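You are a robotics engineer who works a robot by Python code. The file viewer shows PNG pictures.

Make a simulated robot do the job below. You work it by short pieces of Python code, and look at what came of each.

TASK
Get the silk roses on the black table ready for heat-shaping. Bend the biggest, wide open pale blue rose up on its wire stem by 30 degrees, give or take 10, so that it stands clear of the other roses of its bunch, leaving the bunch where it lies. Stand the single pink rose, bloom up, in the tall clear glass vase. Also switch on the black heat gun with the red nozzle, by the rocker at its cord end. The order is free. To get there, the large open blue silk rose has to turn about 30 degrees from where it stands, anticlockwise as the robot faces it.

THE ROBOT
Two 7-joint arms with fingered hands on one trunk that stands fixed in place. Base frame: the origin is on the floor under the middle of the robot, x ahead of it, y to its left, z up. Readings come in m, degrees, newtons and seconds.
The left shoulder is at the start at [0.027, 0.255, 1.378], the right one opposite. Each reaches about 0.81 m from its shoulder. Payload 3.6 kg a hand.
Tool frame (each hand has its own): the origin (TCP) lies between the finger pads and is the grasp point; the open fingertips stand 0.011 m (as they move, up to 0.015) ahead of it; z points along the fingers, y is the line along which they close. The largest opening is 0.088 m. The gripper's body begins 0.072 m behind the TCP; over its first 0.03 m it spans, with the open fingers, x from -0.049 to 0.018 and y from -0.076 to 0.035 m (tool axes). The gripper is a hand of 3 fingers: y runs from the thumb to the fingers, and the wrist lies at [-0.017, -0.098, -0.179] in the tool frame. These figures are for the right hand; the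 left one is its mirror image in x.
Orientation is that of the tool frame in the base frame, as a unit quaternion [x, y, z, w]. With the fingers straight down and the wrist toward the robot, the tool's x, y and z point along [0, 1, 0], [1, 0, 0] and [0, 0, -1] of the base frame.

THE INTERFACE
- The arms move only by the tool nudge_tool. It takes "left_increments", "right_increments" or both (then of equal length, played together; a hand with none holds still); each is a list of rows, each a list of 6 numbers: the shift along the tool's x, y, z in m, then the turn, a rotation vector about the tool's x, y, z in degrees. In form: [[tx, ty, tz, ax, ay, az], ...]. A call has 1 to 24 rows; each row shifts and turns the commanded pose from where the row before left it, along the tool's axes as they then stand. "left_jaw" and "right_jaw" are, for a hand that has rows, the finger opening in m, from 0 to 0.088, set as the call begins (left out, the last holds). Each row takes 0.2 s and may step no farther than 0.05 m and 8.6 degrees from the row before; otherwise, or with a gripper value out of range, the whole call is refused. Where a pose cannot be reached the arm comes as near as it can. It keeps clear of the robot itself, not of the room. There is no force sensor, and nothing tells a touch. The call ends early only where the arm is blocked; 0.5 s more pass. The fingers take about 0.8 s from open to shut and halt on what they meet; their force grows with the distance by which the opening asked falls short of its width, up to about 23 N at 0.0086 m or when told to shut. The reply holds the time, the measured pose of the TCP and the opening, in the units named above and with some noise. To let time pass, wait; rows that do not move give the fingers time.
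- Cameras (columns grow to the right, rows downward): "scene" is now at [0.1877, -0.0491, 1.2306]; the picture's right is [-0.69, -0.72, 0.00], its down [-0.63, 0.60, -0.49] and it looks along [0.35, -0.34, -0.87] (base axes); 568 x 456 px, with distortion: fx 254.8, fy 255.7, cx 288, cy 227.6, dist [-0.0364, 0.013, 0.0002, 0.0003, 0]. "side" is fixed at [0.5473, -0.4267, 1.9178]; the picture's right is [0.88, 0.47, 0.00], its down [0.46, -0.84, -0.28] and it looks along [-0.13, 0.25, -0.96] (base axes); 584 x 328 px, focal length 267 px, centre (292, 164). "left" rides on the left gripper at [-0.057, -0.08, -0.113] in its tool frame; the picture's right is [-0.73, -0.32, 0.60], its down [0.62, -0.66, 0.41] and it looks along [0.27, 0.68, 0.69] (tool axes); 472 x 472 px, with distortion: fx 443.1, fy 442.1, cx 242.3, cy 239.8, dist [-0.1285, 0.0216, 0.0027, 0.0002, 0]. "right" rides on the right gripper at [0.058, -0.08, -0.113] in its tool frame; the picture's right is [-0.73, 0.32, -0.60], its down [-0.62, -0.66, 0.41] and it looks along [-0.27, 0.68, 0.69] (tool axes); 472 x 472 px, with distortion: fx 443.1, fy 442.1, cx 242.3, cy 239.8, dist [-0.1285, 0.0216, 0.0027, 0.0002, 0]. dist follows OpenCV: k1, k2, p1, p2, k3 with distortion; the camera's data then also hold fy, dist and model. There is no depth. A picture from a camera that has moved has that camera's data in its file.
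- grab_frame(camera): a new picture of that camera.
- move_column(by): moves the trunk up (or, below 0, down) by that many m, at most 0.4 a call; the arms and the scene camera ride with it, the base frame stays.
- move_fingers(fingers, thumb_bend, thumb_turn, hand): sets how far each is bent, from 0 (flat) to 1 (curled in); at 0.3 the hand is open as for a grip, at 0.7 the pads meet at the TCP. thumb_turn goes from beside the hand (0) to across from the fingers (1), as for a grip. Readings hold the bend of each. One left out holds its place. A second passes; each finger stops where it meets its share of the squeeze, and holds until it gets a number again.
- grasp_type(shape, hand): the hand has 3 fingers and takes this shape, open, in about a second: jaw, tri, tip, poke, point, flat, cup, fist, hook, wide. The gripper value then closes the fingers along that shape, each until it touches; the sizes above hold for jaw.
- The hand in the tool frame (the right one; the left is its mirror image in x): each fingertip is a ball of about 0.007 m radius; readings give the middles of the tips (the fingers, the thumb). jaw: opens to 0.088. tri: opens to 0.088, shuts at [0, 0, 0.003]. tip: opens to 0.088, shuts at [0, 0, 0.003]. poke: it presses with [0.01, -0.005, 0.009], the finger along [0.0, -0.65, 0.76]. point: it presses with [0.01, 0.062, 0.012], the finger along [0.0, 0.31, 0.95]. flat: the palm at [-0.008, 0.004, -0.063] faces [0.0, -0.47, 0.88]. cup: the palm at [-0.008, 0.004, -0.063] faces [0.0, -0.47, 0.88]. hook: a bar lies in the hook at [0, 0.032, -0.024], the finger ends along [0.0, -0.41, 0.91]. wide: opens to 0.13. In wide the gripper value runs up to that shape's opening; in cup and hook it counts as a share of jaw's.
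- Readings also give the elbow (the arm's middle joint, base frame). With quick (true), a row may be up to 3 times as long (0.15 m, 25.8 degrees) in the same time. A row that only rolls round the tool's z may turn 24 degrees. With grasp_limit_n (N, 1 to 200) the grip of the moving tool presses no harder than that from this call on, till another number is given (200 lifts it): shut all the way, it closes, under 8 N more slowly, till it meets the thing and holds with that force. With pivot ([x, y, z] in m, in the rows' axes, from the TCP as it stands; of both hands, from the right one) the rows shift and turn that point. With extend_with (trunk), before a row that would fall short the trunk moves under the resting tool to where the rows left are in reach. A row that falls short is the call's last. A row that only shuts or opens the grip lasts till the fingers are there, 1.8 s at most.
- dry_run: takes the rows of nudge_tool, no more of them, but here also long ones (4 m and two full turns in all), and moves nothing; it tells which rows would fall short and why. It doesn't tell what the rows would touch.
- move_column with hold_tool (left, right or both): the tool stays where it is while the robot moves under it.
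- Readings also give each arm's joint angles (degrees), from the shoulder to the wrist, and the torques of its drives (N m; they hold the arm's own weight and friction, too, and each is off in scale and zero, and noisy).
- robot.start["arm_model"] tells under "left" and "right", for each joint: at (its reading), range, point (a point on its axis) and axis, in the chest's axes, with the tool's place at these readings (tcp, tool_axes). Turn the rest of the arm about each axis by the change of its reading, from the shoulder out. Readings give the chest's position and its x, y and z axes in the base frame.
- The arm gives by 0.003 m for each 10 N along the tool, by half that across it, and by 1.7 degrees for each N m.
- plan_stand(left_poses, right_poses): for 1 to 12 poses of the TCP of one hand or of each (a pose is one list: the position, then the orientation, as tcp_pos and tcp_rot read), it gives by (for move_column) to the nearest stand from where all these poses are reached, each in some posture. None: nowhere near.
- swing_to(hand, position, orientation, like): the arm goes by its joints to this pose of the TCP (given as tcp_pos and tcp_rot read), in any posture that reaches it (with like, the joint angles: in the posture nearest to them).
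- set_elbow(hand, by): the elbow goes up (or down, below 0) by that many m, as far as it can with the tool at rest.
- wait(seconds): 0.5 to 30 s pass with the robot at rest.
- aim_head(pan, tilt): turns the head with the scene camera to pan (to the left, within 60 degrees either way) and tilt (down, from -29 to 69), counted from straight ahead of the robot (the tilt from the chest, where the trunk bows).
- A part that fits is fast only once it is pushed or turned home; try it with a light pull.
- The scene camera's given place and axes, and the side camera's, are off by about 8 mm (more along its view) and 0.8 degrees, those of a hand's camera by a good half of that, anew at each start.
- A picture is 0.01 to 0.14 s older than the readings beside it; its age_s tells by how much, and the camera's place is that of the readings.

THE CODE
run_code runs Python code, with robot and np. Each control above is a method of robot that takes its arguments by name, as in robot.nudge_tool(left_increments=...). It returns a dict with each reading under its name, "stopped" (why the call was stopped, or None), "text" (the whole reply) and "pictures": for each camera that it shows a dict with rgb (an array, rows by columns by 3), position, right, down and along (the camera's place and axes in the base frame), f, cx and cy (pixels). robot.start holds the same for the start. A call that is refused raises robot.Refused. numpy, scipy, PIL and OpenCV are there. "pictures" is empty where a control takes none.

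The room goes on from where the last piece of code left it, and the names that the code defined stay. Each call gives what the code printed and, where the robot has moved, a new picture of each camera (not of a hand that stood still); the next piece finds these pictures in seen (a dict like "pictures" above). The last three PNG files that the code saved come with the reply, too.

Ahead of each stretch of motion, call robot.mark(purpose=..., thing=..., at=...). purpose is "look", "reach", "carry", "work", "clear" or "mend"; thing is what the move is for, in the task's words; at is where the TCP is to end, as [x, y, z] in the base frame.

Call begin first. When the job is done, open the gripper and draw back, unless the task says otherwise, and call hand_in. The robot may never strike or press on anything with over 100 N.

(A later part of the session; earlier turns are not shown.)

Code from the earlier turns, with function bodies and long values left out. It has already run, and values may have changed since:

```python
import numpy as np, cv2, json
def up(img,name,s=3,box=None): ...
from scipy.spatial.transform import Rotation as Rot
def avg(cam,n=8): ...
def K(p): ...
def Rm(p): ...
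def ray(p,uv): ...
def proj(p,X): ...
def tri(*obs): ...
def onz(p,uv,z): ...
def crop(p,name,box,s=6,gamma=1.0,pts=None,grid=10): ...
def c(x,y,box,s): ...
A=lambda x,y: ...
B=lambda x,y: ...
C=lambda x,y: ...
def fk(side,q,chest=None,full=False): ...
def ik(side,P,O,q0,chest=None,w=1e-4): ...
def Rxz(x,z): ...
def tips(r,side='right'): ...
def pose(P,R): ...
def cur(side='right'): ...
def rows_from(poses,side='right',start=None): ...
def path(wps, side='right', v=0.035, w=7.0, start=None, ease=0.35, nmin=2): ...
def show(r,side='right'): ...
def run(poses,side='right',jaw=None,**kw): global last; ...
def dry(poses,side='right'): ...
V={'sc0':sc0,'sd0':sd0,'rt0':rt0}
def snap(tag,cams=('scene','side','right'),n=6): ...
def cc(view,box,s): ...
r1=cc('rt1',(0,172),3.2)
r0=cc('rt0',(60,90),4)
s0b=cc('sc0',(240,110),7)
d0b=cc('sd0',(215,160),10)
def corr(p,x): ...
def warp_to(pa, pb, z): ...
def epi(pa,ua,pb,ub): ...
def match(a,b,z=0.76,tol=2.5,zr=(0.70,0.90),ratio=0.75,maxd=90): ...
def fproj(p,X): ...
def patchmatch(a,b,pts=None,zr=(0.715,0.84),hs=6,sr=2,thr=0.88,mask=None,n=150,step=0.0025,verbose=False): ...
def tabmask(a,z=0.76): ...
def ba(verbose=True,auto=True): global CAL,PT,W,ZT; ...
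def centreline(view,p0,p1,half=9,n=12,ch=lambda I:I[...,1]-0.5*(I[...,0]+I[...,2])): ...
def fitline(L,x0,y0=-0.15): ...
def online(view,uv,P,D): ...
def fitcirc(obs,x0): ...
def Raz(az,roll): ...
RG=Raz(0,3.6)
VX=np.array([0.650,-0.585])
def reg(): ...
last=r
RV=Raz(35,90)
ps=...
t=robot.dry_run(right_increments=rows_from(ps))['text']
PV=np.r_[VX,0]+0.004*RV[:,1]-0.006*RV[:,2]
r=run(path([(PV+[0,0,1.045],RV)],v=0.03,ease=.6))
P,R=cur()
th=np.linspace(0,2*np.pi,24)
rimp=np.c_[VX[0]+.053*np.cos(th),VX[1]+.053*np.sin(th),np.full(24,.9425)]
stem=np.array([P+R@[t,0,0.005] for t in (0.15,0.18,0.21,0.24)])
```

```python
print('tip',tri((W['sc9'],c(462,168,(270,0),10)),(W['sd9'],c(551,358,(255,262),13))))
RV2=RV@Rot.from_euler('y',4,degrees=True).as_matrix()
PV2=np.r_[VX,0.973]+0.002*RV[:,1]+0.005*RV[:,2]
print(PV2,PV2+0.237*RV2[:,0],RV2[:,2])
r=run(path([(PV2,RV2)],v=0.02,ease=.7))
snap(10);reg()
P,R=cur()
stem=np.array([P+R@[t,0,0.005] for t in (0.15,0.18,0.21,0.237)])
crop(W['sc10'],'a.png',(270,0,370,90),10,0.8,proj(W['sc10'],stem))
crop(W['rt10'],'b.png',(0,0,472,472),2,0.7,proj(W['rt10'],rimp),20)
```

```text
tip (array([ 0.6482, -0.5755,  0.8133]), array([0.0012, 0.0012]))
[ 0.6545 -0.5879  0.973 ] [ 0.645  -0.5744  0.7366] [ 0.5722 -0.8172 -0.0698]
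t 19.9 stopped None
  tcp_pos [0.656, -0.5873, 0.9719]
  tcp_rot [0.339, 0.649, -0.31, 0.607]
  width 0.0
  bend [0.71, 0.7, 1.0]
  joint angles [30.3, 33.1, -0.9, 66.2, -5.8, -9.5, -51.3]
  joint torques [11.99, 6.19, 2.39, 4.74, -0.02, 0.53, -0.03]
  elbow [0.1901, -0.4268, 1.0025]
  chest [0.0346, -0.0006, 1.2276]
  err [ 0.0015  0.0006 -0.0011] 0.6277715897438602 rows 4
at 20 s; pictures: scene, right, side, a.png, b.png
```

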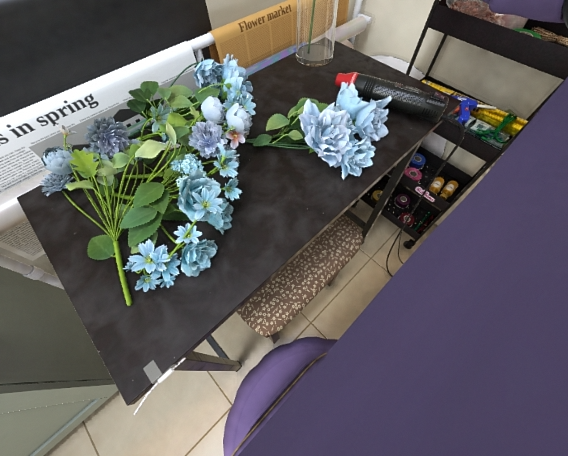

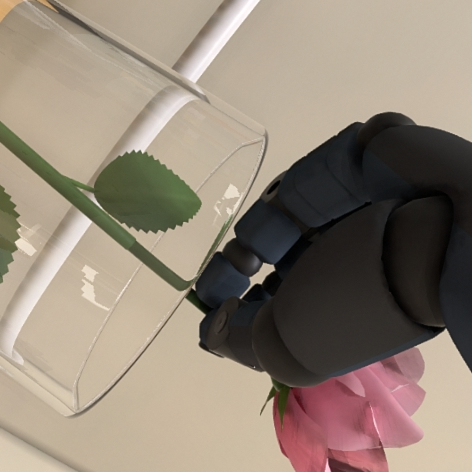

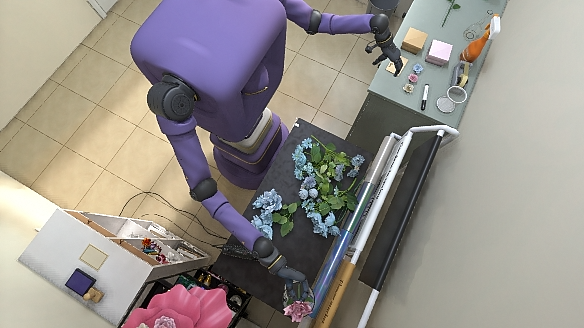

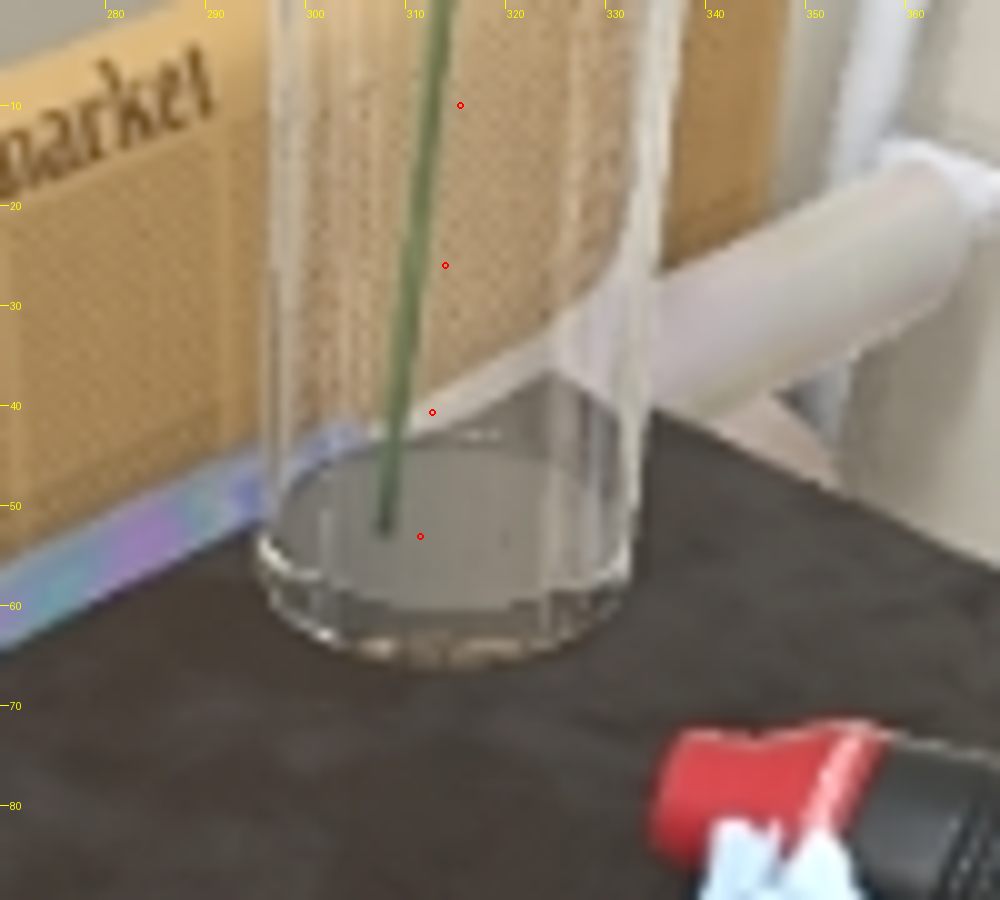

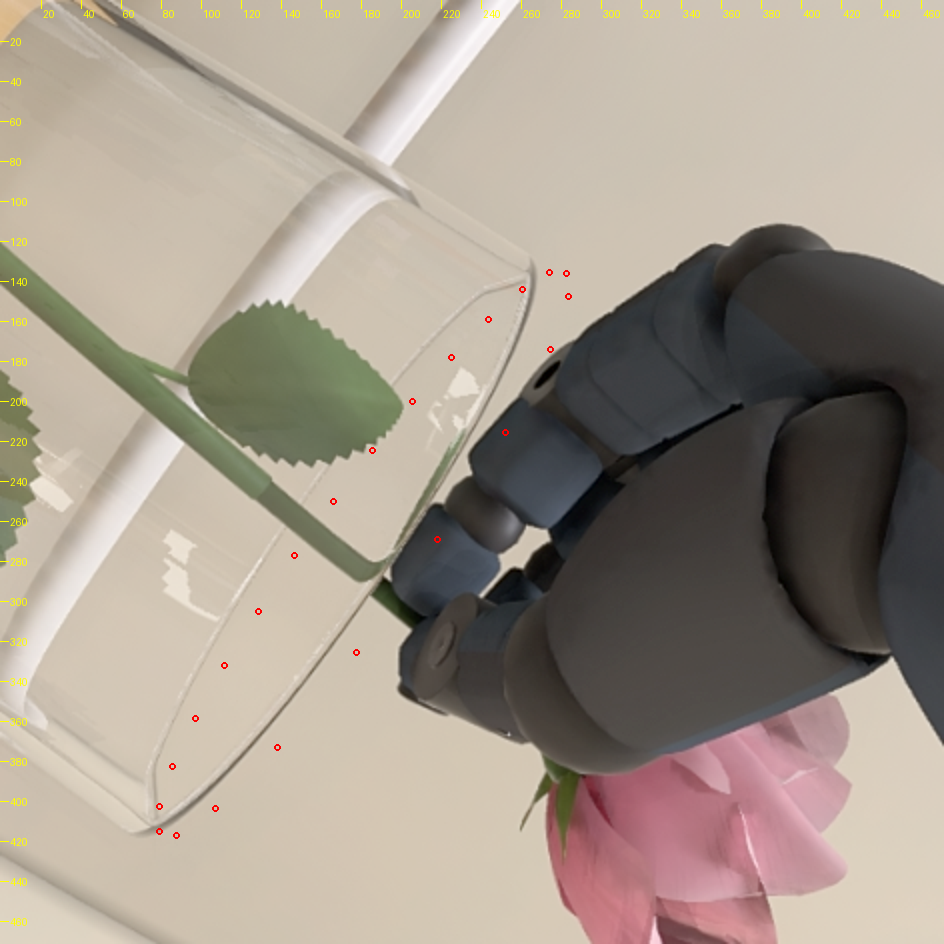

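```python
P,R=cur()
Pb=P-0.085*R[:,2]-0.002*R[:,1]+[0,0,0.006]
robot.mark(purpose='clear',thing='single pink rose',at=list(map(float,Pb)))
r=run([(P,R),(P,R)]+path([(Pb,R)],v=0.022,ease=.7),jaw=0.045)
snap(11);reg()
crop(W['sc11'],'a.png',(270,0,370,90),10,0.8)
crop(W['sc11'],'b.png',(230,70,460,195),6,0.7)
```

```text
t 22.4 stopped None
  tcp_pos [0.6045, -0.5172, 0.9827]
  tcp_rot [0.339, 0.649, -0.311, 0.607]
  width 0.0449
  bend [0.5, 0.49, 1.0]
  joint angles [16.7, 25.7, 6.3, 91.8, -9.3, -23.0, -54.7]
  joint torques [10.14, 5.5, 2.66, 4.75, -0.21, 0.7, -0.03]
  elbow [0.14, -0.3912, 0.959]
  chest [0.0346, -0.0003, 1.2276]
  err [-0.0008  0.0021 -0.0013] 0.10887997025184872 rows 6
at 22 s; pictures: scene, right, side, a.png, b.png
```

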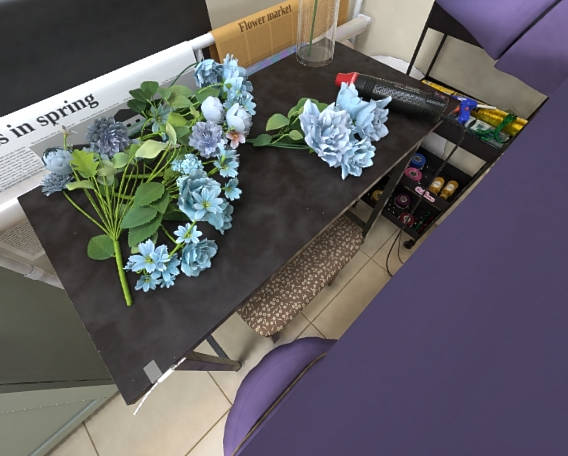

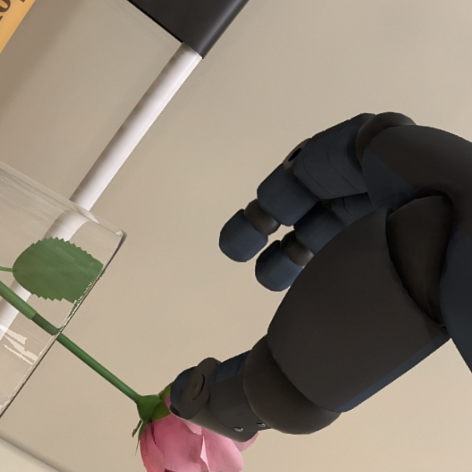

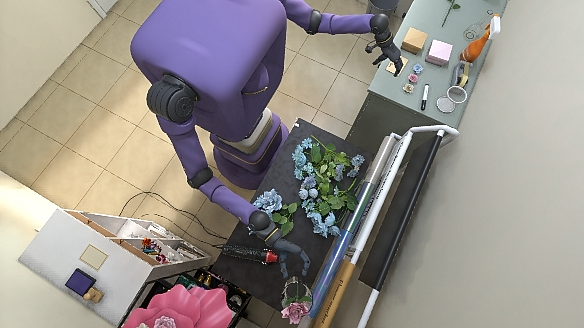

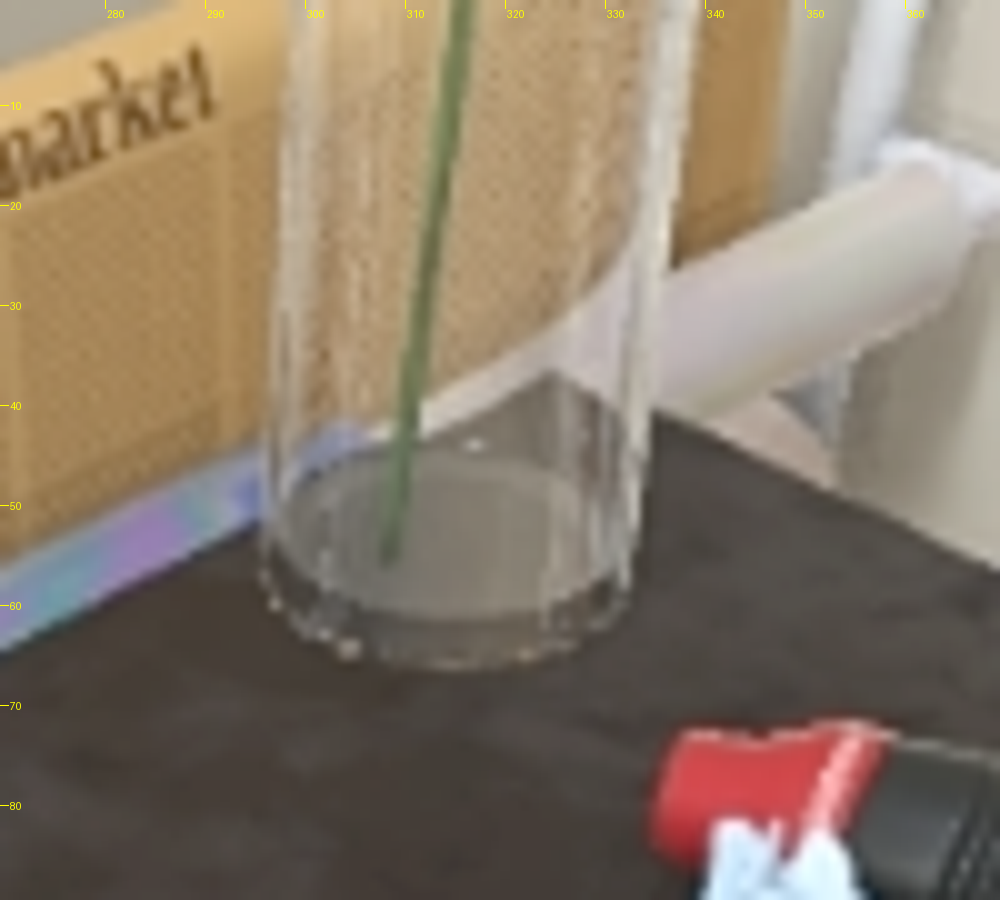

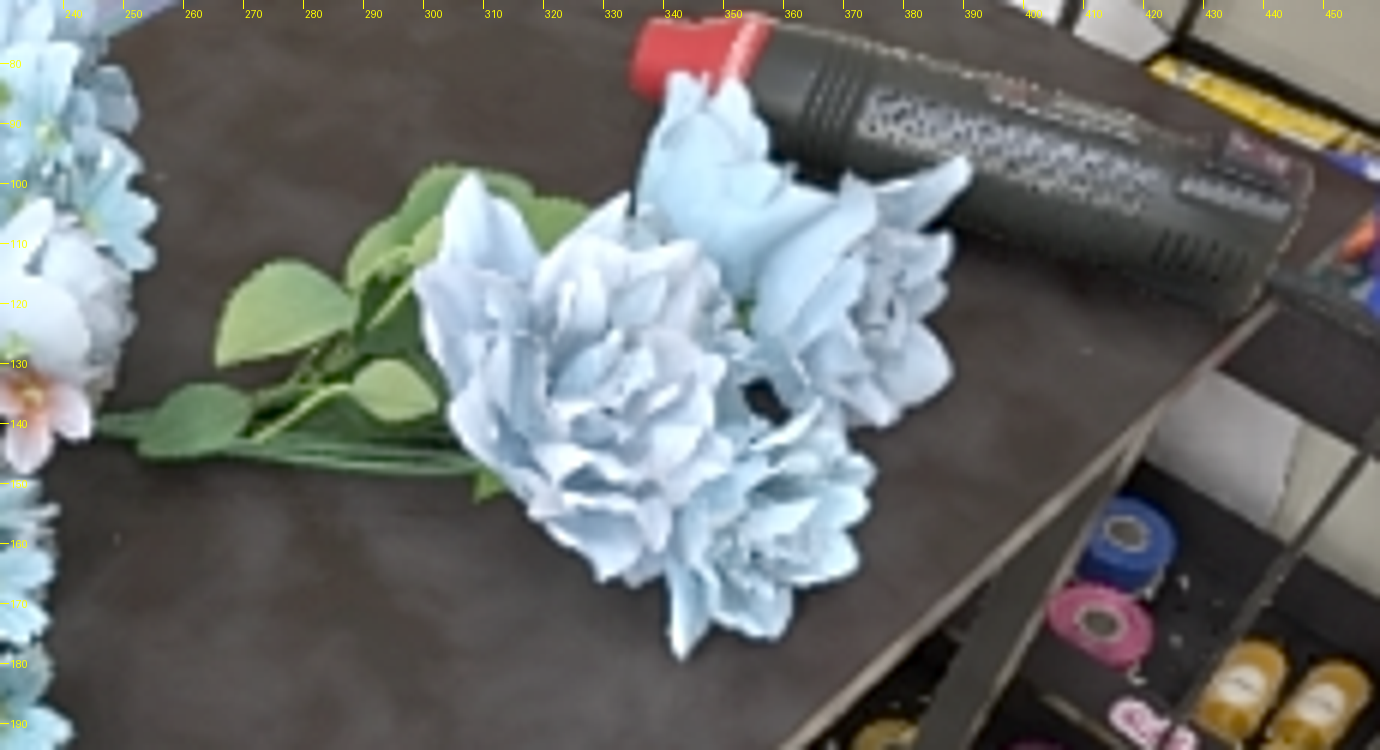

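```python
V['sc11']=avg('scene',20);W['sc11']=corr(V['sc11'],CAL['sc'])
crop(W['sc11'],'a.png',(240,90,380,185),10,0.6)
crop(W['sc0'],'b.png',(245,148,355,228),12.5,0.6)
crop(W['rt2'],'c.png',(340,330,472,472),8,0.7)
```

```text
at 22 s; pictures: a.png, b.png, c.png
```

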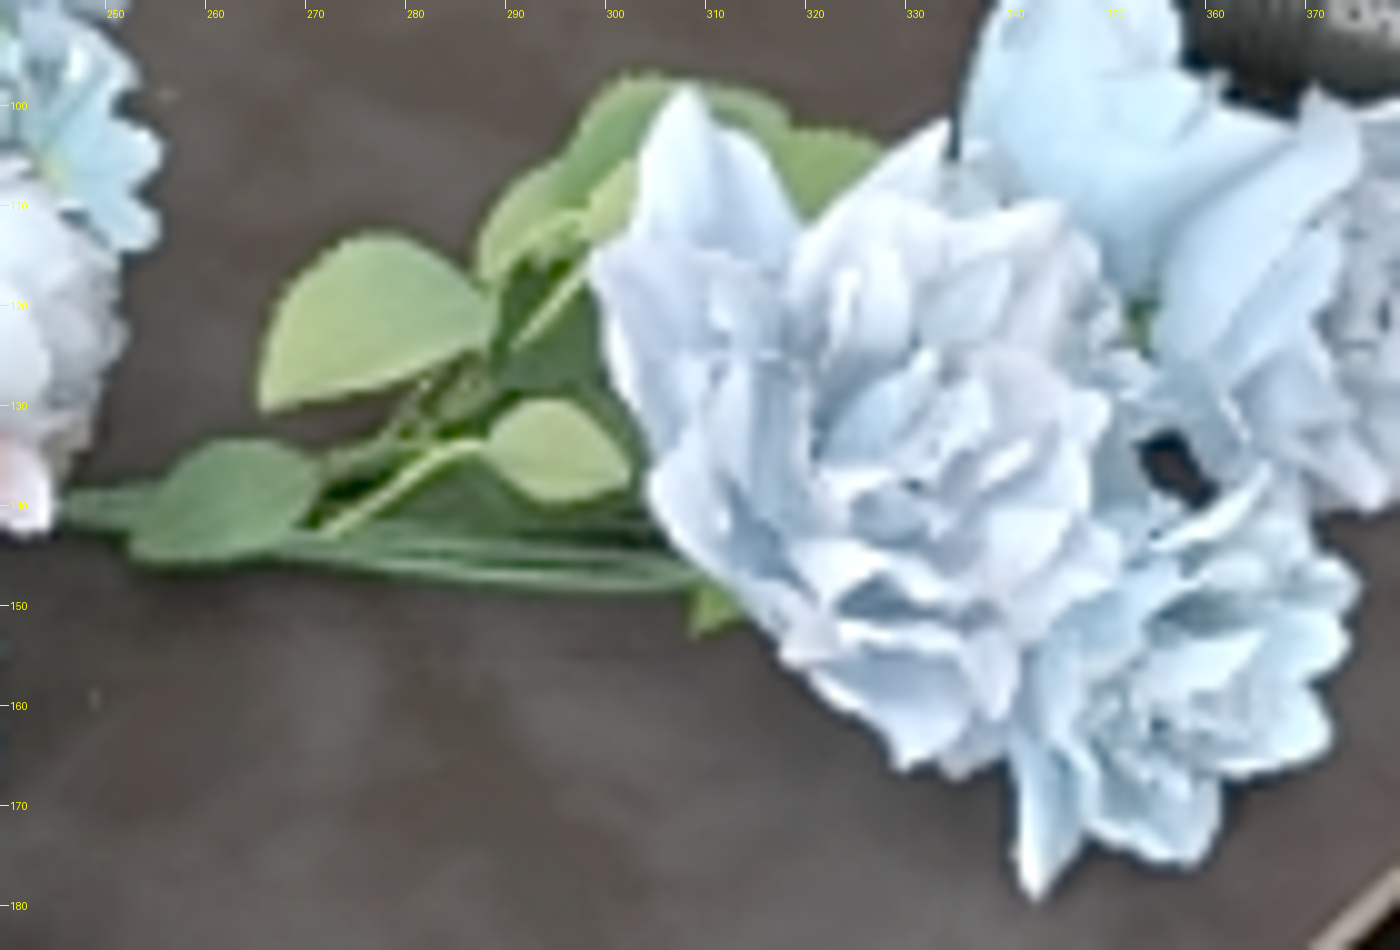

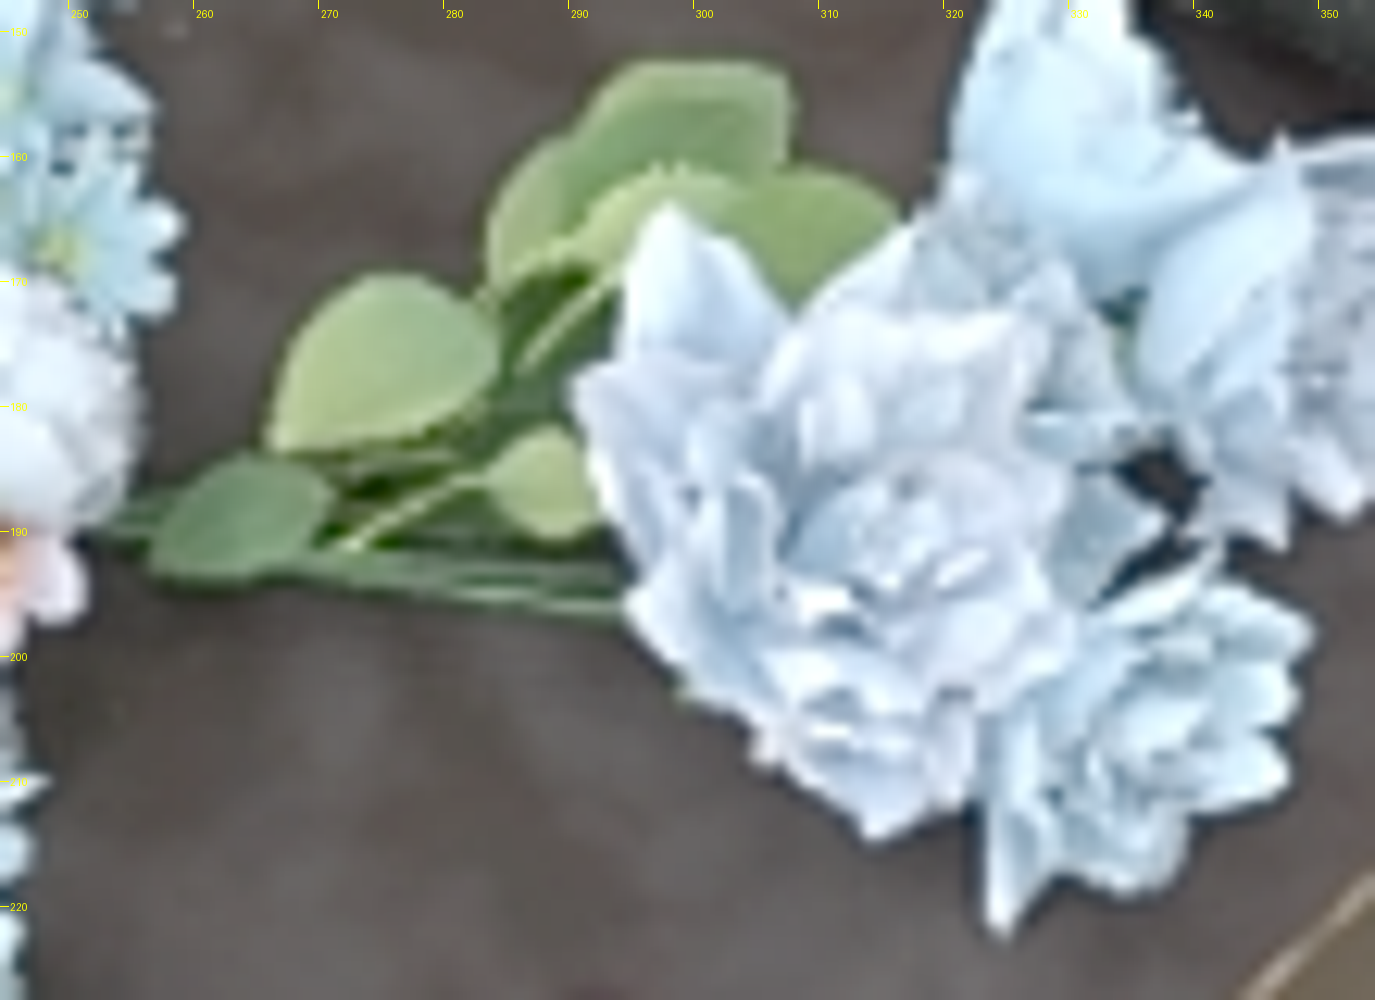

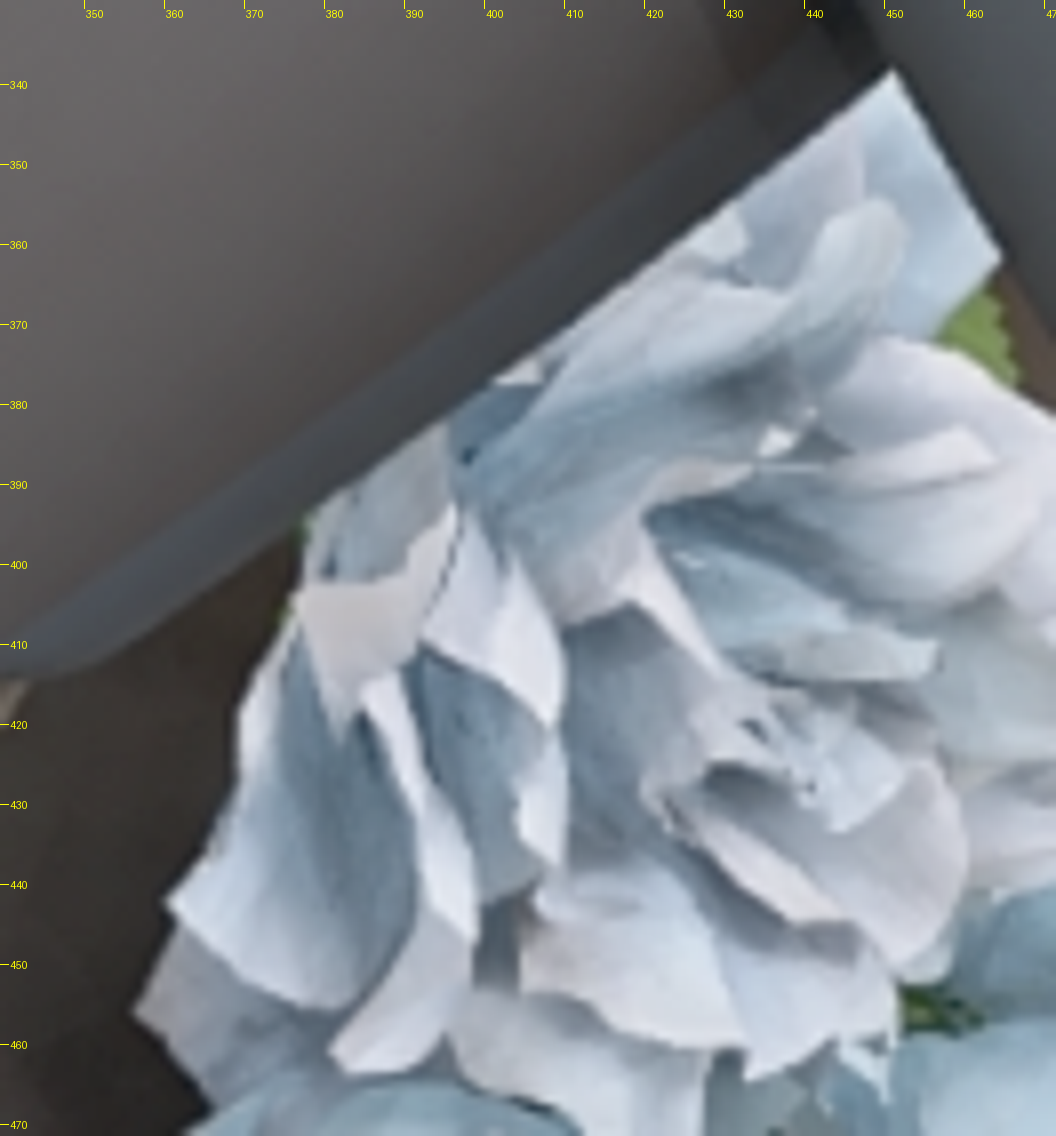

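```python
sa=cc('sc11',(240,90),10); sb=cc('sc0',(245,148),12.5); r2b=cc('rt2',(340,330),8)
BO={'B1':[r0(393,300),sb(572,378),sa(590,258)],'B2':[r0(555,368),sb(668,200),sa(686,85)],'B3':[r0(595,543),sb(912,222),sa(945,120)],
'B4':[r0(568,665),sb(1020,312),sa(1062,200)],'B5':[r0(123,610),sb(875,840),sa(900,770),r2b(165,903)],'B6':[r0(173,397),sb(625,605),sa(645,490)],
'B7':[r0(150,487),sb(752,758),sa(780,655)],'B8':[r0(325,738),sb(1075,625),sa(1120,545)],'B9':[r0(458,705),sb(1066,492),sa(1108,400)],
'sepal':[sb(680,697),sa(692,635)],'low':[r0(178,700),sa(955,778),r2b(133,1012)],'r2tip':[r0(98,772),sb(1002,938),sa(1035,902)],
'dleaf':[r0(267,220),sb(148,568),sa(128,552),r1(735,438)],'dleaf2':[r0(355,305),sb(335,495),sa(320,480),r1(812,520)],'lleaf':[r0(345,238),sb(270,445),sa(262,410),r1(820,485)],
'petiole':[sb(335,550),sa(318,537),r0(305,320),r1(775,535)],
'Bc':[r0(335,548),sb(900,545),sa(935,430),r2b(810,770)],
'r3tip':[r0(625,1090),s0b(855,500),cc('sc11',(230,70),6)(950,375)],
'r4tip':[r0(865,673),cc('sc11',(230,70),6)(680,73),s0b(603,225)],
}
BP={}
def T3(o): 
    X,_=tri(*[(W[v],uv) for v,uv in o]); return X,[round(float(np.linalg.norm(proj(W[v],X)[0]-uv)),1) for v,uv in o]
for k,o in BO.items():
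    BP[k],e=T3(o); print(k,BP[k],e)
ring=np.array([BP['B%d'%i] for i in range(1,10)]); cen=ring.mean(0); u,s_,vt=np.linalg.svd(ring-cen); print(cen,vt[2],s_,np.linalg.norm(ring-cen,axis=1))
def linefrom(obs):
    ns=[];ds=[]
    for (v,a),(_,b) in obs:
        o,d1=ray(W[v],a);_,d2=ray(W[v],b);n=np.cross(d1,d2);n/=np.linalg.norm(n);ns.append(n);ds.append(n@o)
    D=np.linalg.svd(np.array(ns))[2][2]; 
    P=np.linalg.lstsq(np.r_[ns,[[1,0,0]]],np.r_[ds,0.45],rcond=None)[0]; return P,D
print('wire low',linefrom([(sa(400,572),sa(680,583)),(sb(440,597),sb(620,610)),(r0(288,295),r0(290,365)),(r1(760,520),r1(770,585))]))
print('wire up',linefrom([(sa(400,548),sa(660,553)),(sb(440,572),sb(620,580)),(r0(300,300),r0(303,355)),(r1(770,535),r1(785,582))]))
print('main',linefrom([(sa(70,507),sa(150,507)),(r0(293,105),r0(290,165)),(r1(745,385),r1(750,410))]))
for n,uv in [('main',sa(70,507)),('fan',sa(280,545)),('w',sa(690,582))]: print(n,[onz(W['sc11'],uv[1],z) for z in (0.726,0.74,0.755)])
print('main top',onz(W['rt0'],r0(293,105)[1],0.727),onz(W['rt0'],r0(290,165)[1],0.727),onz(W['rt1'],r1(735,280)[1],0.727))
```

```text
B1 [ 0.4288 -0.3006  0.8173] [0.6, 0.6, 0.6]
B2 [ 0.4455 -0.3398  0.8189] [0.7, 0.2, 0.2]
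B3 [ 0.417  -0.3718  0.8118] [0.9, 0.2, 0.2]
B4 [ 0.3987 -0.3846  0.7964] [3.2, 0.9, 2.4]
B5 [ 0.353  -0.2986  0.7649] [0.3, 0.4, 0.3, 0.6]
B6 [ 0.392  -0.2796  0.8022] [12.5, 3.0, 3.2]
B7 [ 0.3704 -0.286   0.7847] [1.1, 0.1, 0.6]
B8 [ 0.3532 -0.35    0.7773] [2.3, 0.3, 0.8]
B9 [ 0.3732 -0.3685  0.7843] [2.0, 1.1, 0.3]
sepal [ 0.3976 -0.2972  0.7633] [0.1, 0.1]
low [ 0.3571 -0.3218  0.742 ] [0.1, 0.3, 0.7]
r2tip [ 0.3339 -0.3172  0.7342] [0.2, 0.1, 0.1]
dleaf [ 0.5047 -0.2611  0.7326] [0.2, 0.2, 0.3, 0.3]
dleaf2 [ 0.4892 -0.2949  0.7416] [2.1, 0.9, 1.0, 1.4]
lleaf [ 0.4888 -0.282   0.7632] [0.5, 0.5, 0.3, 0.3]
petiole [ 0.481  -0.2877  0.7358] [0.3, 0.4, 0.1, 0.1]
Bc [ 0.3742 -0.3242  0.8032] [0.5, 0.4, 1.2, 3.9]
r3tip [ 0.349  -0.471   0.7358] [1.1, 0.4, 0.2]
r4tip [ 0.4709 -0.4658  0.7843] [0.5, 0.5, 0.5]
[ 0.3924 -0.331   0.7953] [ 0.4907  0.0158 -0.8712] [0.1186 0.102  0.012 ] [0.0522 0.0587 0.0504 0.0539 0.0595 0.0519 0.0513 0.0472 0.0435]
wire low (array([ 0.45  , -0.3004,  0.7385]), array([ 0.8695,  0.414 , -0.2694]))
wire up (array([ 0.4501, -0.302 ,  0.7452]), array([ 0.8507,  0.4004, -0.3406]))
main (array([ 0.45  , -0.2833,  0.7643]), array([ 0.8781,  0.321 , -0.3549]))
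main [array([ 0.5287, -0.265 ,  0.726 ]), array([ 0.5151, -0.2563,  0.74  ]), array([ 0.5006, -0.2471,  0.755 ])]
fan [array([ 0.4929, -0.2873,  0.726 ]), array([ 0.4808, -0.2777,  0.74  ]), array([ 0.4678, -0.2674,  0.755 ])]
w [array([ 0.4321, -0.3366,  0.726 ]), array([ 0.4225, -0.325 ,  0.74  ]), array([ 0.4122, -0.3126,  0.755 ])]
main top [ 0.5544 -0.2425  0.727 ] [ 0.5335 -0.2545  0.727 ] [ 0.565  -0.2386  0.727 ]
at 22 s; pictures: none, as the robot has not moved
```

```python
for a,b in [('rt0','sc0'),('sc11','sc0')]:
    m=np.zeros(W[a]['rgb'].shape[:2],np.uint8)
    if a=='rt0': m[165:360,85:275]=1
    else: m[80:182,262:392]=1
    ms=patchmatch(a,b,mask=m,n=150,thr=0.85,hs=4)
    for q in sorted(ms,key=lambda q:-q[2][1]):
        if q[3]<1.0: print(a,q[0],q[2],round(q[3],1),round(float(q[4]),2))
print('leaves',T3([r0(640,560),sb(900,215),d0b(572,540)]),T3([r0(735,593),d0b(675,770)]),T3([r0(498,395),sb(545,355)]))
def chest(): return np.array(last['chest position']),np.array(last['chest axes']).T
C0=np.array([0.398,-0.327,0.785])
q=np.array(last['right_joint angles'])
for t in (0,10,20,30):
    R=Raz(-66,-t)
    print(t,[ik('right',C0-d*R[:,2],R,q,chest())[0].round() for d in (0.1,0)])
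R=Raz(-66,-15)
dry([([0.50,-0.43,0.97],Raz(-10,45)),(C0-0.1*R[:,2],R),(C0,R),(C0+[0.045,0.02,0.06],Raz(-66,15))])
```

```text
rt0 [120. 181.] [ 0.399  -0.284   0.7997] 0.7 0.95
rt0 [136. 166.] [ 0.4831 -0.2854  0.7383] 0.1 0.9
rt0 [ 96. 231.] [ 0.3611 -0.2961  0.7718] 0.1 0.92
rt0 [ 91. 242.] [ 0.352  -0.2988  0.7674] 0.1 0.96
rt0 [ 96. 249.] [ 0.3499 -0.3059  0.7665] 0.2 0.96
rt0 [169. 178.] [ 0.4355 -0.3164  0.8054] 0.8 0.88
rt0 [ 86. 282.] [ 0.3353 -0.3185  0.7356] 0.5 0.93
rt0 [100. 294.] [ 0.3351 -0.3355  0.7329] 0.1 0.89
rt0 [197. 182.] [ 0.4456 -0.339   0.8159] 0.7 0.9
rt0 [102. 301.] [ 0.33   -0.3405  0.7336] 0.2 0.92
rt0 [194. 203.] [ 0.4322 -0.3499  0.8053] 0.3 0.85
rt0 [119. 318.] [ 0.3275 -0.3628  0.7313] 0.2 0.87
rt0 [197. 239.] [ 0.3971 -0.3697  0.8086] 0.3 0.86
rt0 [126. 328.] [ 0.3163 -0.3702  0.7458] 0.1 0.97
rt0 [136. 322.] [ 0.323  -0.3735  0.7522] 0.9 0.9
rt0 [158. 327.] [ 0.33   -0.3927  0.758 ] 0.8 0.91
rt0 [183. 332.] [ 0.3565 -0.4259  0.7311] 0.4 0.94
rt0 [190. 333.] [ 0.3591 -0.4324  0.7338] 0.9 0.94
rt0 [242. 237.] [ 0.498  -0.4328  0.7461] 0.4 0.91
rt0 [191. 342.] [ 0.3496 -0.4363  0.7361] 0.2 0.95
rt0 [252. 253.] [ 0.4611 -0.4406  0.7749] 0.1 0.94
rt0 [205. 353.] [ 0.3541 -0.4592  0.727 ] 0.2 0.96
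rt0 [230. 348.] [ 0.3646 -0.4738  0.7466] 0.2 0.93
rt0 [237. 350.] [ 0.3634 -0.4786  0.7533] 0.0 0.87
sc11 [305. 145.] [ 0.396  -0.2835  0.7903] 0.4 0.94
sc11 [270. 142.] [ 0.4806 -0.2836  0.7411] 0.1 0.94
sc11 [310. 151.] [ 0.3863 -0.2853  0.7835] 0.3 0.88
sc11 [318. 155.] [ 0.3725 -0.29    0.7815] 0.4 0.95
sc11 [303. 106.] [ 0.4132 -0.2923  0.8441] 0.5 0.86
sc11 [312. 137.] [ 0.3934 -0.2961  0.7997] 0.3 0.92
sc11 [324. 150.] [ 0.3691 -0.2982  0.7888] 0.1 0.88
sc11 [330. 165.] [ 0.3535 -0.2984  0.7683] 0.3 0.95
sc11 [288. 124.] [ 0.4613 -0.3099  0.777 ] 0.5 0.87
sc11 [293. 139.] [ 0.4481 -0.3105  0.7523] 0.0 0.94
sc11 [288. 134.] [ 0.462  -0.3111  0.7546] 0.2 0.91
sc11 [274. 114.] [ 0.502  -0.3152  0.7722] 0.3 0.98
sc11 [343. 178.] [ 0.335  -0.3178  0.7372] 0.0 0.98
sc11 [309. 113.] [ 0.428  -0.3252  0.8083] 0.5 0.94
sc11 [340. 166.] [ 0.3515 -0.3274  0.746 ] 0.2 0.91
sc11 [324. 123.] [ 0.3988 -0.3282  0.8047] 0.0 0.96
sc11 [339. 141.] [ 0.365  -0.3284  0.7906] 0.1 0.91
sc11 [347. 156.] [ 0.3465 -0.3324  0.7692] 0.1 0.85
sc11 [286. 116.] [ 0.4923 -0.3351  0.763 ] 0.3 0.9
sc11 [308.  99.] [ 0.446  -0.3406  0.8168] 0.3 0.91
sc11 [332. 118.] [ 0.3939 -0.3406  0.81  ] 0.1 0.92
sc11 [349. 141.] [ 0.355  -0.3423  0.7884] 0.6 0.89
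sc11 [320. 111.] [ 0.4247 -0.3485  0.8021] 0.4 0.97
sc11 [359. 175.] [ 0.3228 -0.3487  0.7305] 0.1 0.96
sc11 [339. 116.] [ 0.3928 -0.3572  0.8057] 0.1 0.86
sc11 [362. 168.] [ 0.3259 -0.3585  0.738 ] 0.4 0.95
sc11 [365. 154.] [ 0.3323 -0.3647  0.762 ] 0.1 0.9
sc11 [371. 158.] [ 0.3233 -0.3737  0.7531] 0.3 0.96
sc11 [333. 103.] [ 0.421  -0.3765  0.8052] 0.8 0.91
sc11 [357. 133.] [ 0.3848 -0.4193  0.741 ] 0.9 0.89
sc11 [372. 113.] [ 0.371  -0.4233  0.7898] 0.1 0.85
sc11 [371. 121.] [ 0.3697 -0.4271  0.7724] 0.3 0.85
sc11 [340.  94.] [ 0.4497 -0.4338  0.7827] 0.0 0.98
sc11 [377. 139.] [ 0.352  -0.4387  0.7365] 0.0 0.98
sc11 [358.  96.] [ 0.4198 -0.4498  0.7856] 0.8 0.96
sc11 [371.  99.] [ 0.3981 -0.4574  0.7873] 0.4 0.93
sc11 [342.  82.] [ 0.47   -0.4629  0.7851] 0.2 0.88
sc11 [387. 132.] [ 0.3506 -0.4703  0.7354] 0.2 0.99
sc11 [384. 123.] [ 0.3649 -0.4756  0.7449] 0.3 0.97
sc11 [382.  99.] [ 0.3859 -0.4756  0.785 ] 0.4 0.89
sc11 [386. 116.] [ 0.3665 -0.4762  0.7593] 0.3 0.97
sc11 [387. 109.] [ 0.3722 -0.482   0.7684] 0.0 0.95
sc11 [362.  88.] [ 0.4615 -0.5308  0.7482] 0.3 0.95
sc11 [373.  91.] [ 0.4387 -0.5389  0.7486] 0.3 0.91
leaves (array([ 0.4237, -0.3778,  0.808 ]), [6.5, 1.2, 1.1]) (array([ 0.5029, -0.435 ,  0.7426]), [1.2, 0.3]) (array([ 0.4736, -0.3374,  0.7648]), [4.0, 1.9])
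0 [array([  9., -21.,  11., 124., -49., -92.,  34.]), array([  3., -21.,  15., 110., -46., -75.,  46.])]
10 [array([  1., -21.,  14., 132., -38., -86.,  37.]), array([ -2., -21.,  17., 114., -38., -68.,  48.])]
20 [array([ -6., -21.,  18., 137., -25., -77.,  41.]), array([ -6., -21.,  19., 117., -28., -59.,  50.])]
30 [array([-15., -21.,  23., 138., -11., -65.,  43.]), array([-10., -21.,  21., 117., -18., -49.,  50.])]
every row is in reach
right fingertips at the last pose, as now bent (base frame): [[0.462, -0.332, 0.84], [0.445, -0.34, 0.845], [0.429, -0.281, 0.842]]
at 22 s; pictures: scene, side
```

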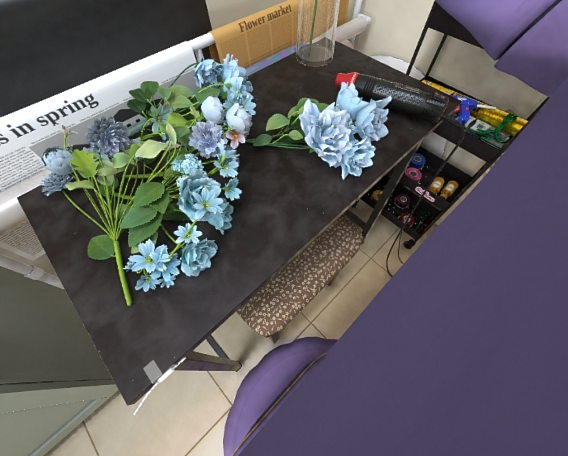

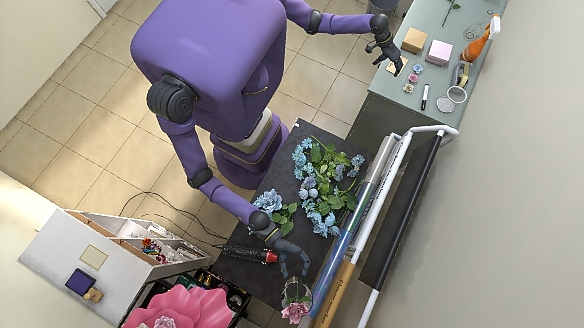

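```python
RB=Raz(-66,-18)
Ppre=C0-0.095*RB[:,2]
ps=path([([0.54,-0.455,0.99],Raz(12,68)),([0.43,-0.375,0.95],Raz(-40,18)),(Ppre,RB)],v=0.035,w=7,ease=.5)
for p,R in ps: print(p,p+R@[.058,-.08,-.113],p+R@[-.017,-.098,-.179],p+R@[0,.06,.01])
t=robot.dry_run(right_increments=rows_from(ps))['text']; print(t)
if t.startswith('every row'):
    robot.mark(purpose='reach',thing='biggest, wide open pale blue rose',at=list(map(float,C0)))
    r=run(ps,jaw=0.088)
    snap(12);reg()
    crop(W['rt12'],'a.png',(0,0,472,472),2.6,0.7,proj(W['rt12'],[BP[k] for k in BP]),20)
```

```text
[ 0.5956 -0.5082  0.9844] [ 0.4651 -0.4503  0.9381] [ 0.4183 -0.4121  1.0197] [ 0.6517 -0.4846  0.9841]
[ 0.5849 -0.4975  0.9862] [ 0.4574 -0.4296  0.9453] [ 0.4147 -0.3923  1.0295] [ 0.6423 -0.4773  0.9857]
[ 0.5728 -0.4854  0.9878] [ 0.4497 -0.4066  0.9538] [ 0.4117 -0.3707  1.0408] [ 0.6315 -0.4694  0.9869]
[ 0.5598 -0.4727  0.9891] [ 0.4427 -0.3824  0.9632] [ 0.4099 -0.3488  1.0532] [ 0.6196 -0.4615  0.9874]
[ 0.5465 -0.4605  0.9899] [ 0.4373 -0.3588  0.9734] [ 0.41   -0.3283  1.0663] [ 0.6069 -0.4544  0.9869]
[ 0.5334 -0.4496  0.9899] [ 0.4336 -0.3376  0.9821] [ 0.4093 -0.3122  1.0773] [ 0.5941 -0.4486  0.9869]
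[ 0.5203 -0.4391  0.9887] [ 0.4309 -0.3185  0.9894] [ 0.4063 -0.2996  1.0861] [ 0.581  -0.4433  0.9869]
[ 0.5074 -0.4291  0.9863] [ 0.4293 -0.3013  0.9969] [ 0.4038 -0.2893  1.0944] [ 0.5674 -0.4387  0.9854]
[ 0.4946 -0.4195  0.9828] [ 0.4286 -0.2864  1.0044] [ 0.4015 -0.2816  1.1021] [ 0.5535 -0.4347  0.9821]
[ 0.4822 -0.4104  0.9783] [ 0.4285 -0.2743  1.0118] [ 0.3991 -0.2765  1.109 ] [ 0.5394 -0.4312  0.9772]
[ 0.47   -0.4019  0.9728] [ 0.4287 -0.2651  1.019 ] [ 0.3964 -0.274   1.1148] [ 0.5249 -0.4279  0.9708]
[ 0.4582 -0.3937  0.9667] [ 0.4288 -0.2589  1.0257] [ 0.3929 -0.274   1.1195] [ 0.5104 -0.4248  0.9631]
[ 0.4466 -0.386   0.9601] [ 0.4285 -0.2554  1.0318] [ 0.3886 -0.2761  1.1228] [ 0.4957 -0.4215  0.9544]
[ 0.4354 -0.3785  0.9533] [ 0.4275 -0.2543  1.0372] [ 0.3831 -0.2798  1.1249] [ 0.481  -0.4178  0.9451]
[ 0.4244 -0.3714  0.9461] [ 0.4216 -0.2539  1.0396] [ 0.3702 -0.2823  1.1224] [ 0.4672 -0.4137  0.9372]
[ 0.4142 -0.3648  0.9369] [ 0.4115 -0.2533  1.0374] [ 0.3512 -0.2827  1.1136] [ 0.4545 -0.4096  0.9287]
[ 0.4047 -0.3588  0.9261] [ 0.4013 -0.2534  1.0329] [ 0.3332 -0.2827  1.1022] [ 0.4425 -0.4058  0.9182]
[ 0.3961 -0.3535  0.9147] [ 0.3911 -0.2539  1.0269] [ 0.3162 -0.2823  1.0893] [ 0.4313 -0.4024  0.9068]
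[ 0.3883 -0.3488  0.9033] [ 0.3813 -0.2548  1.0201] [ 0.3008 -0.2816  1.0758] [ 0.4212 -0.3994  0.8952]
[ 0.3816 -0.3449  0.8927] [ 0.3722 -0.2558  1.0131] [ 0.2872 -0.2807  1.0626] [ 0.4123 -0.3967  0.8842]
[ 0.3758 -0.3416  0.8832] [ 0.364  -0.2567  1.0065] [ 0.2755 -0.2796  1.0506] [ 0.4046 -0.3944  0.8742]
[ 0.3712 -0.3389  0.8754] [ 0.3571 -0.2576  1.0007] [ 0.266  -0.2785  1.0403] [ 0.3984 -0.3925  0.8658]
every row is in reach
right fingertips at the last pose, as now bent (base frame): [[0.392, -0.364, 0.876], [0.374, -0.371, 0.87], [0.358, -0.312, 0.873]]
t 27.9 stopped None
  tcp_pos [0.3689, -0.3411, 0.8758]
  tcp_rot [0.967, 0.205, 0.151, -0.031]
  width 0.0861
  bend [0.3, 0.32, 0.98]
  joint angles [-9.9, 2.6, 4.3, 135.6, -22.0, -89.1, 63.5]
  joint torques [2.57, 1.06, 0.53, 4.77, -0.27, 0.48, -0.02]
  elbow [0.0004, -0.2742, 0.9183]
  chest [0.0337, 0.0003, 1.2276]
  err [-0.0023 -0.0022  0.0004] 0.30573760814025974 rows 22
at 28 s; pictures: scene, right, side, a.png
```

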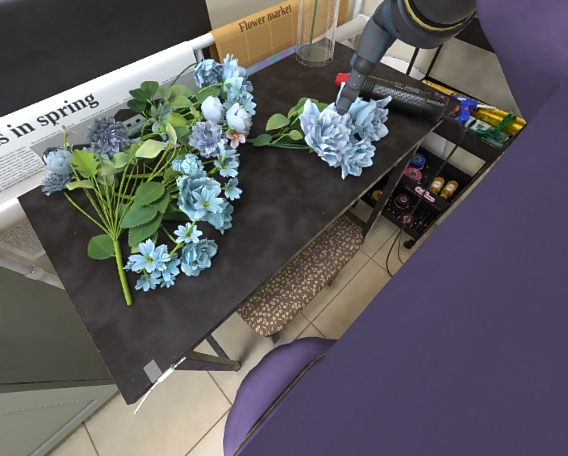

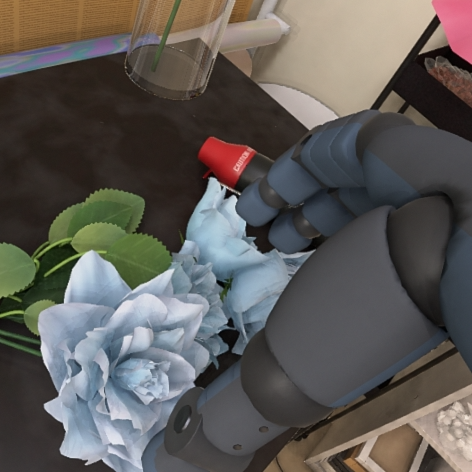

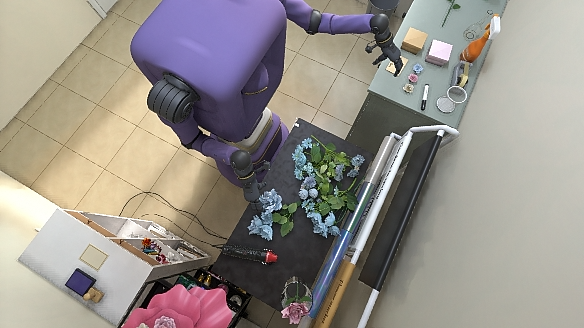

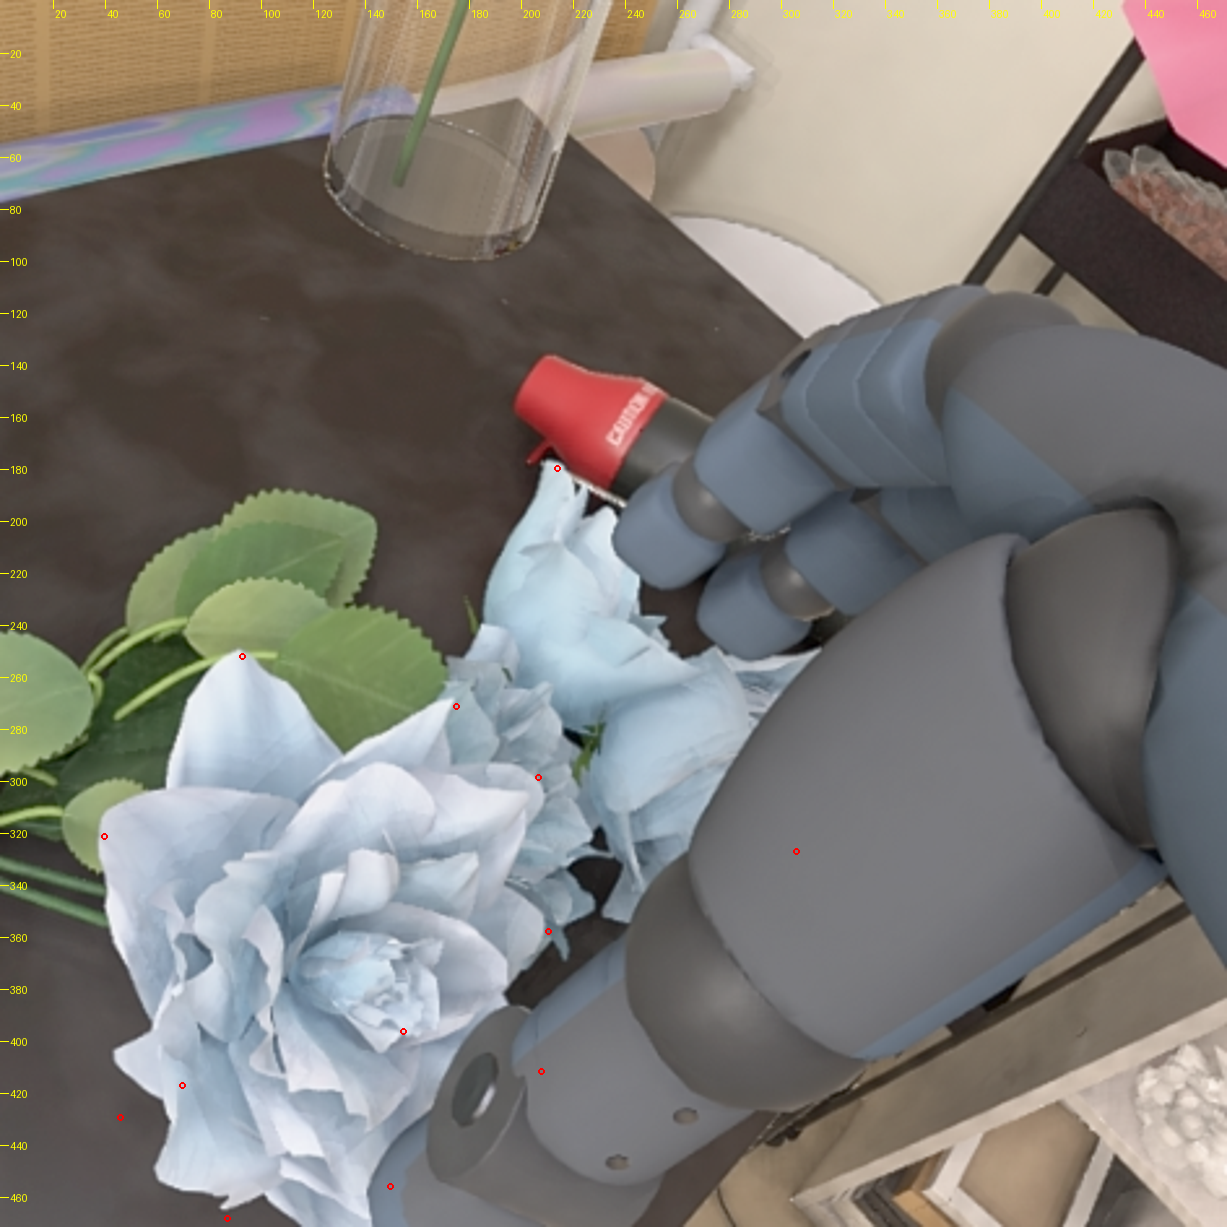

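```python
r=robot.grasp_type(shape='wide',hand='right'); last=r; print(r['right_fingertips'],r['right_width'])
C0=np.array([0.3965,-0.3265,0.785])
robot.mark(purpose='reach',thing='biggest, wide open pale blue rose',at=list(map(float,C0)))
r=run(path([(C0,RB)],v=0.022,ease=.7),jaw=0.125); print(r['right_fingertips'],tips(last))
snap(13);reg()
crop(W['rt13'],'a.png',(0,0,472,472),2.6,0.7,proj(W['rt13'],[BP[k] for k in BP]),20)
crop(W['sc13'],'b.png',(240,70,390,200),9,0.6,proj(W['sc13'],[BP[k] for k in BP]))
```

```text
[[0.0104, 0.0717, -0.0106], [-0.0094, 0.072, -0.0099], [-0.0003, -0.0712, -0.0122]] 0.1285
t 30.3 stopped None
  tcp_pos [0.3979, -0.3267, 0.7856]
  tcp_rot [0.966, 0.206, 0.155, -0.031]
  width 0.1247
  bend [0.16, 0.0, 1.0]
  joint angles [-9.0, 12.7, -6.9, 116.6, -22.8, -77.5, 84.6]
  joint torques [2.84, 1.23, 0.91, 4.65, -0.28, 0.28, -0.03]
  elbow [0.0067, -0.3198, 0.9219]
  chest [0.0335, 0.0003, 1.228]
  err [ 0.0014 -0.0002  0.0006] 0.29452746937101154 rows 5
[[0.0107, 0.0712, -0.0097], [-0.0096, 0.071, -0.0093], [-0.001, -0.0696, -0.0107]] [[ 0.4334 -0.3888  0.7984]
 [ 0.4158 -0.3964  0.7917]
 [ 0.3656 -0.2648  0.7952]]
at 30 s; pictures: scene, right, side, a.png, b.png
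```

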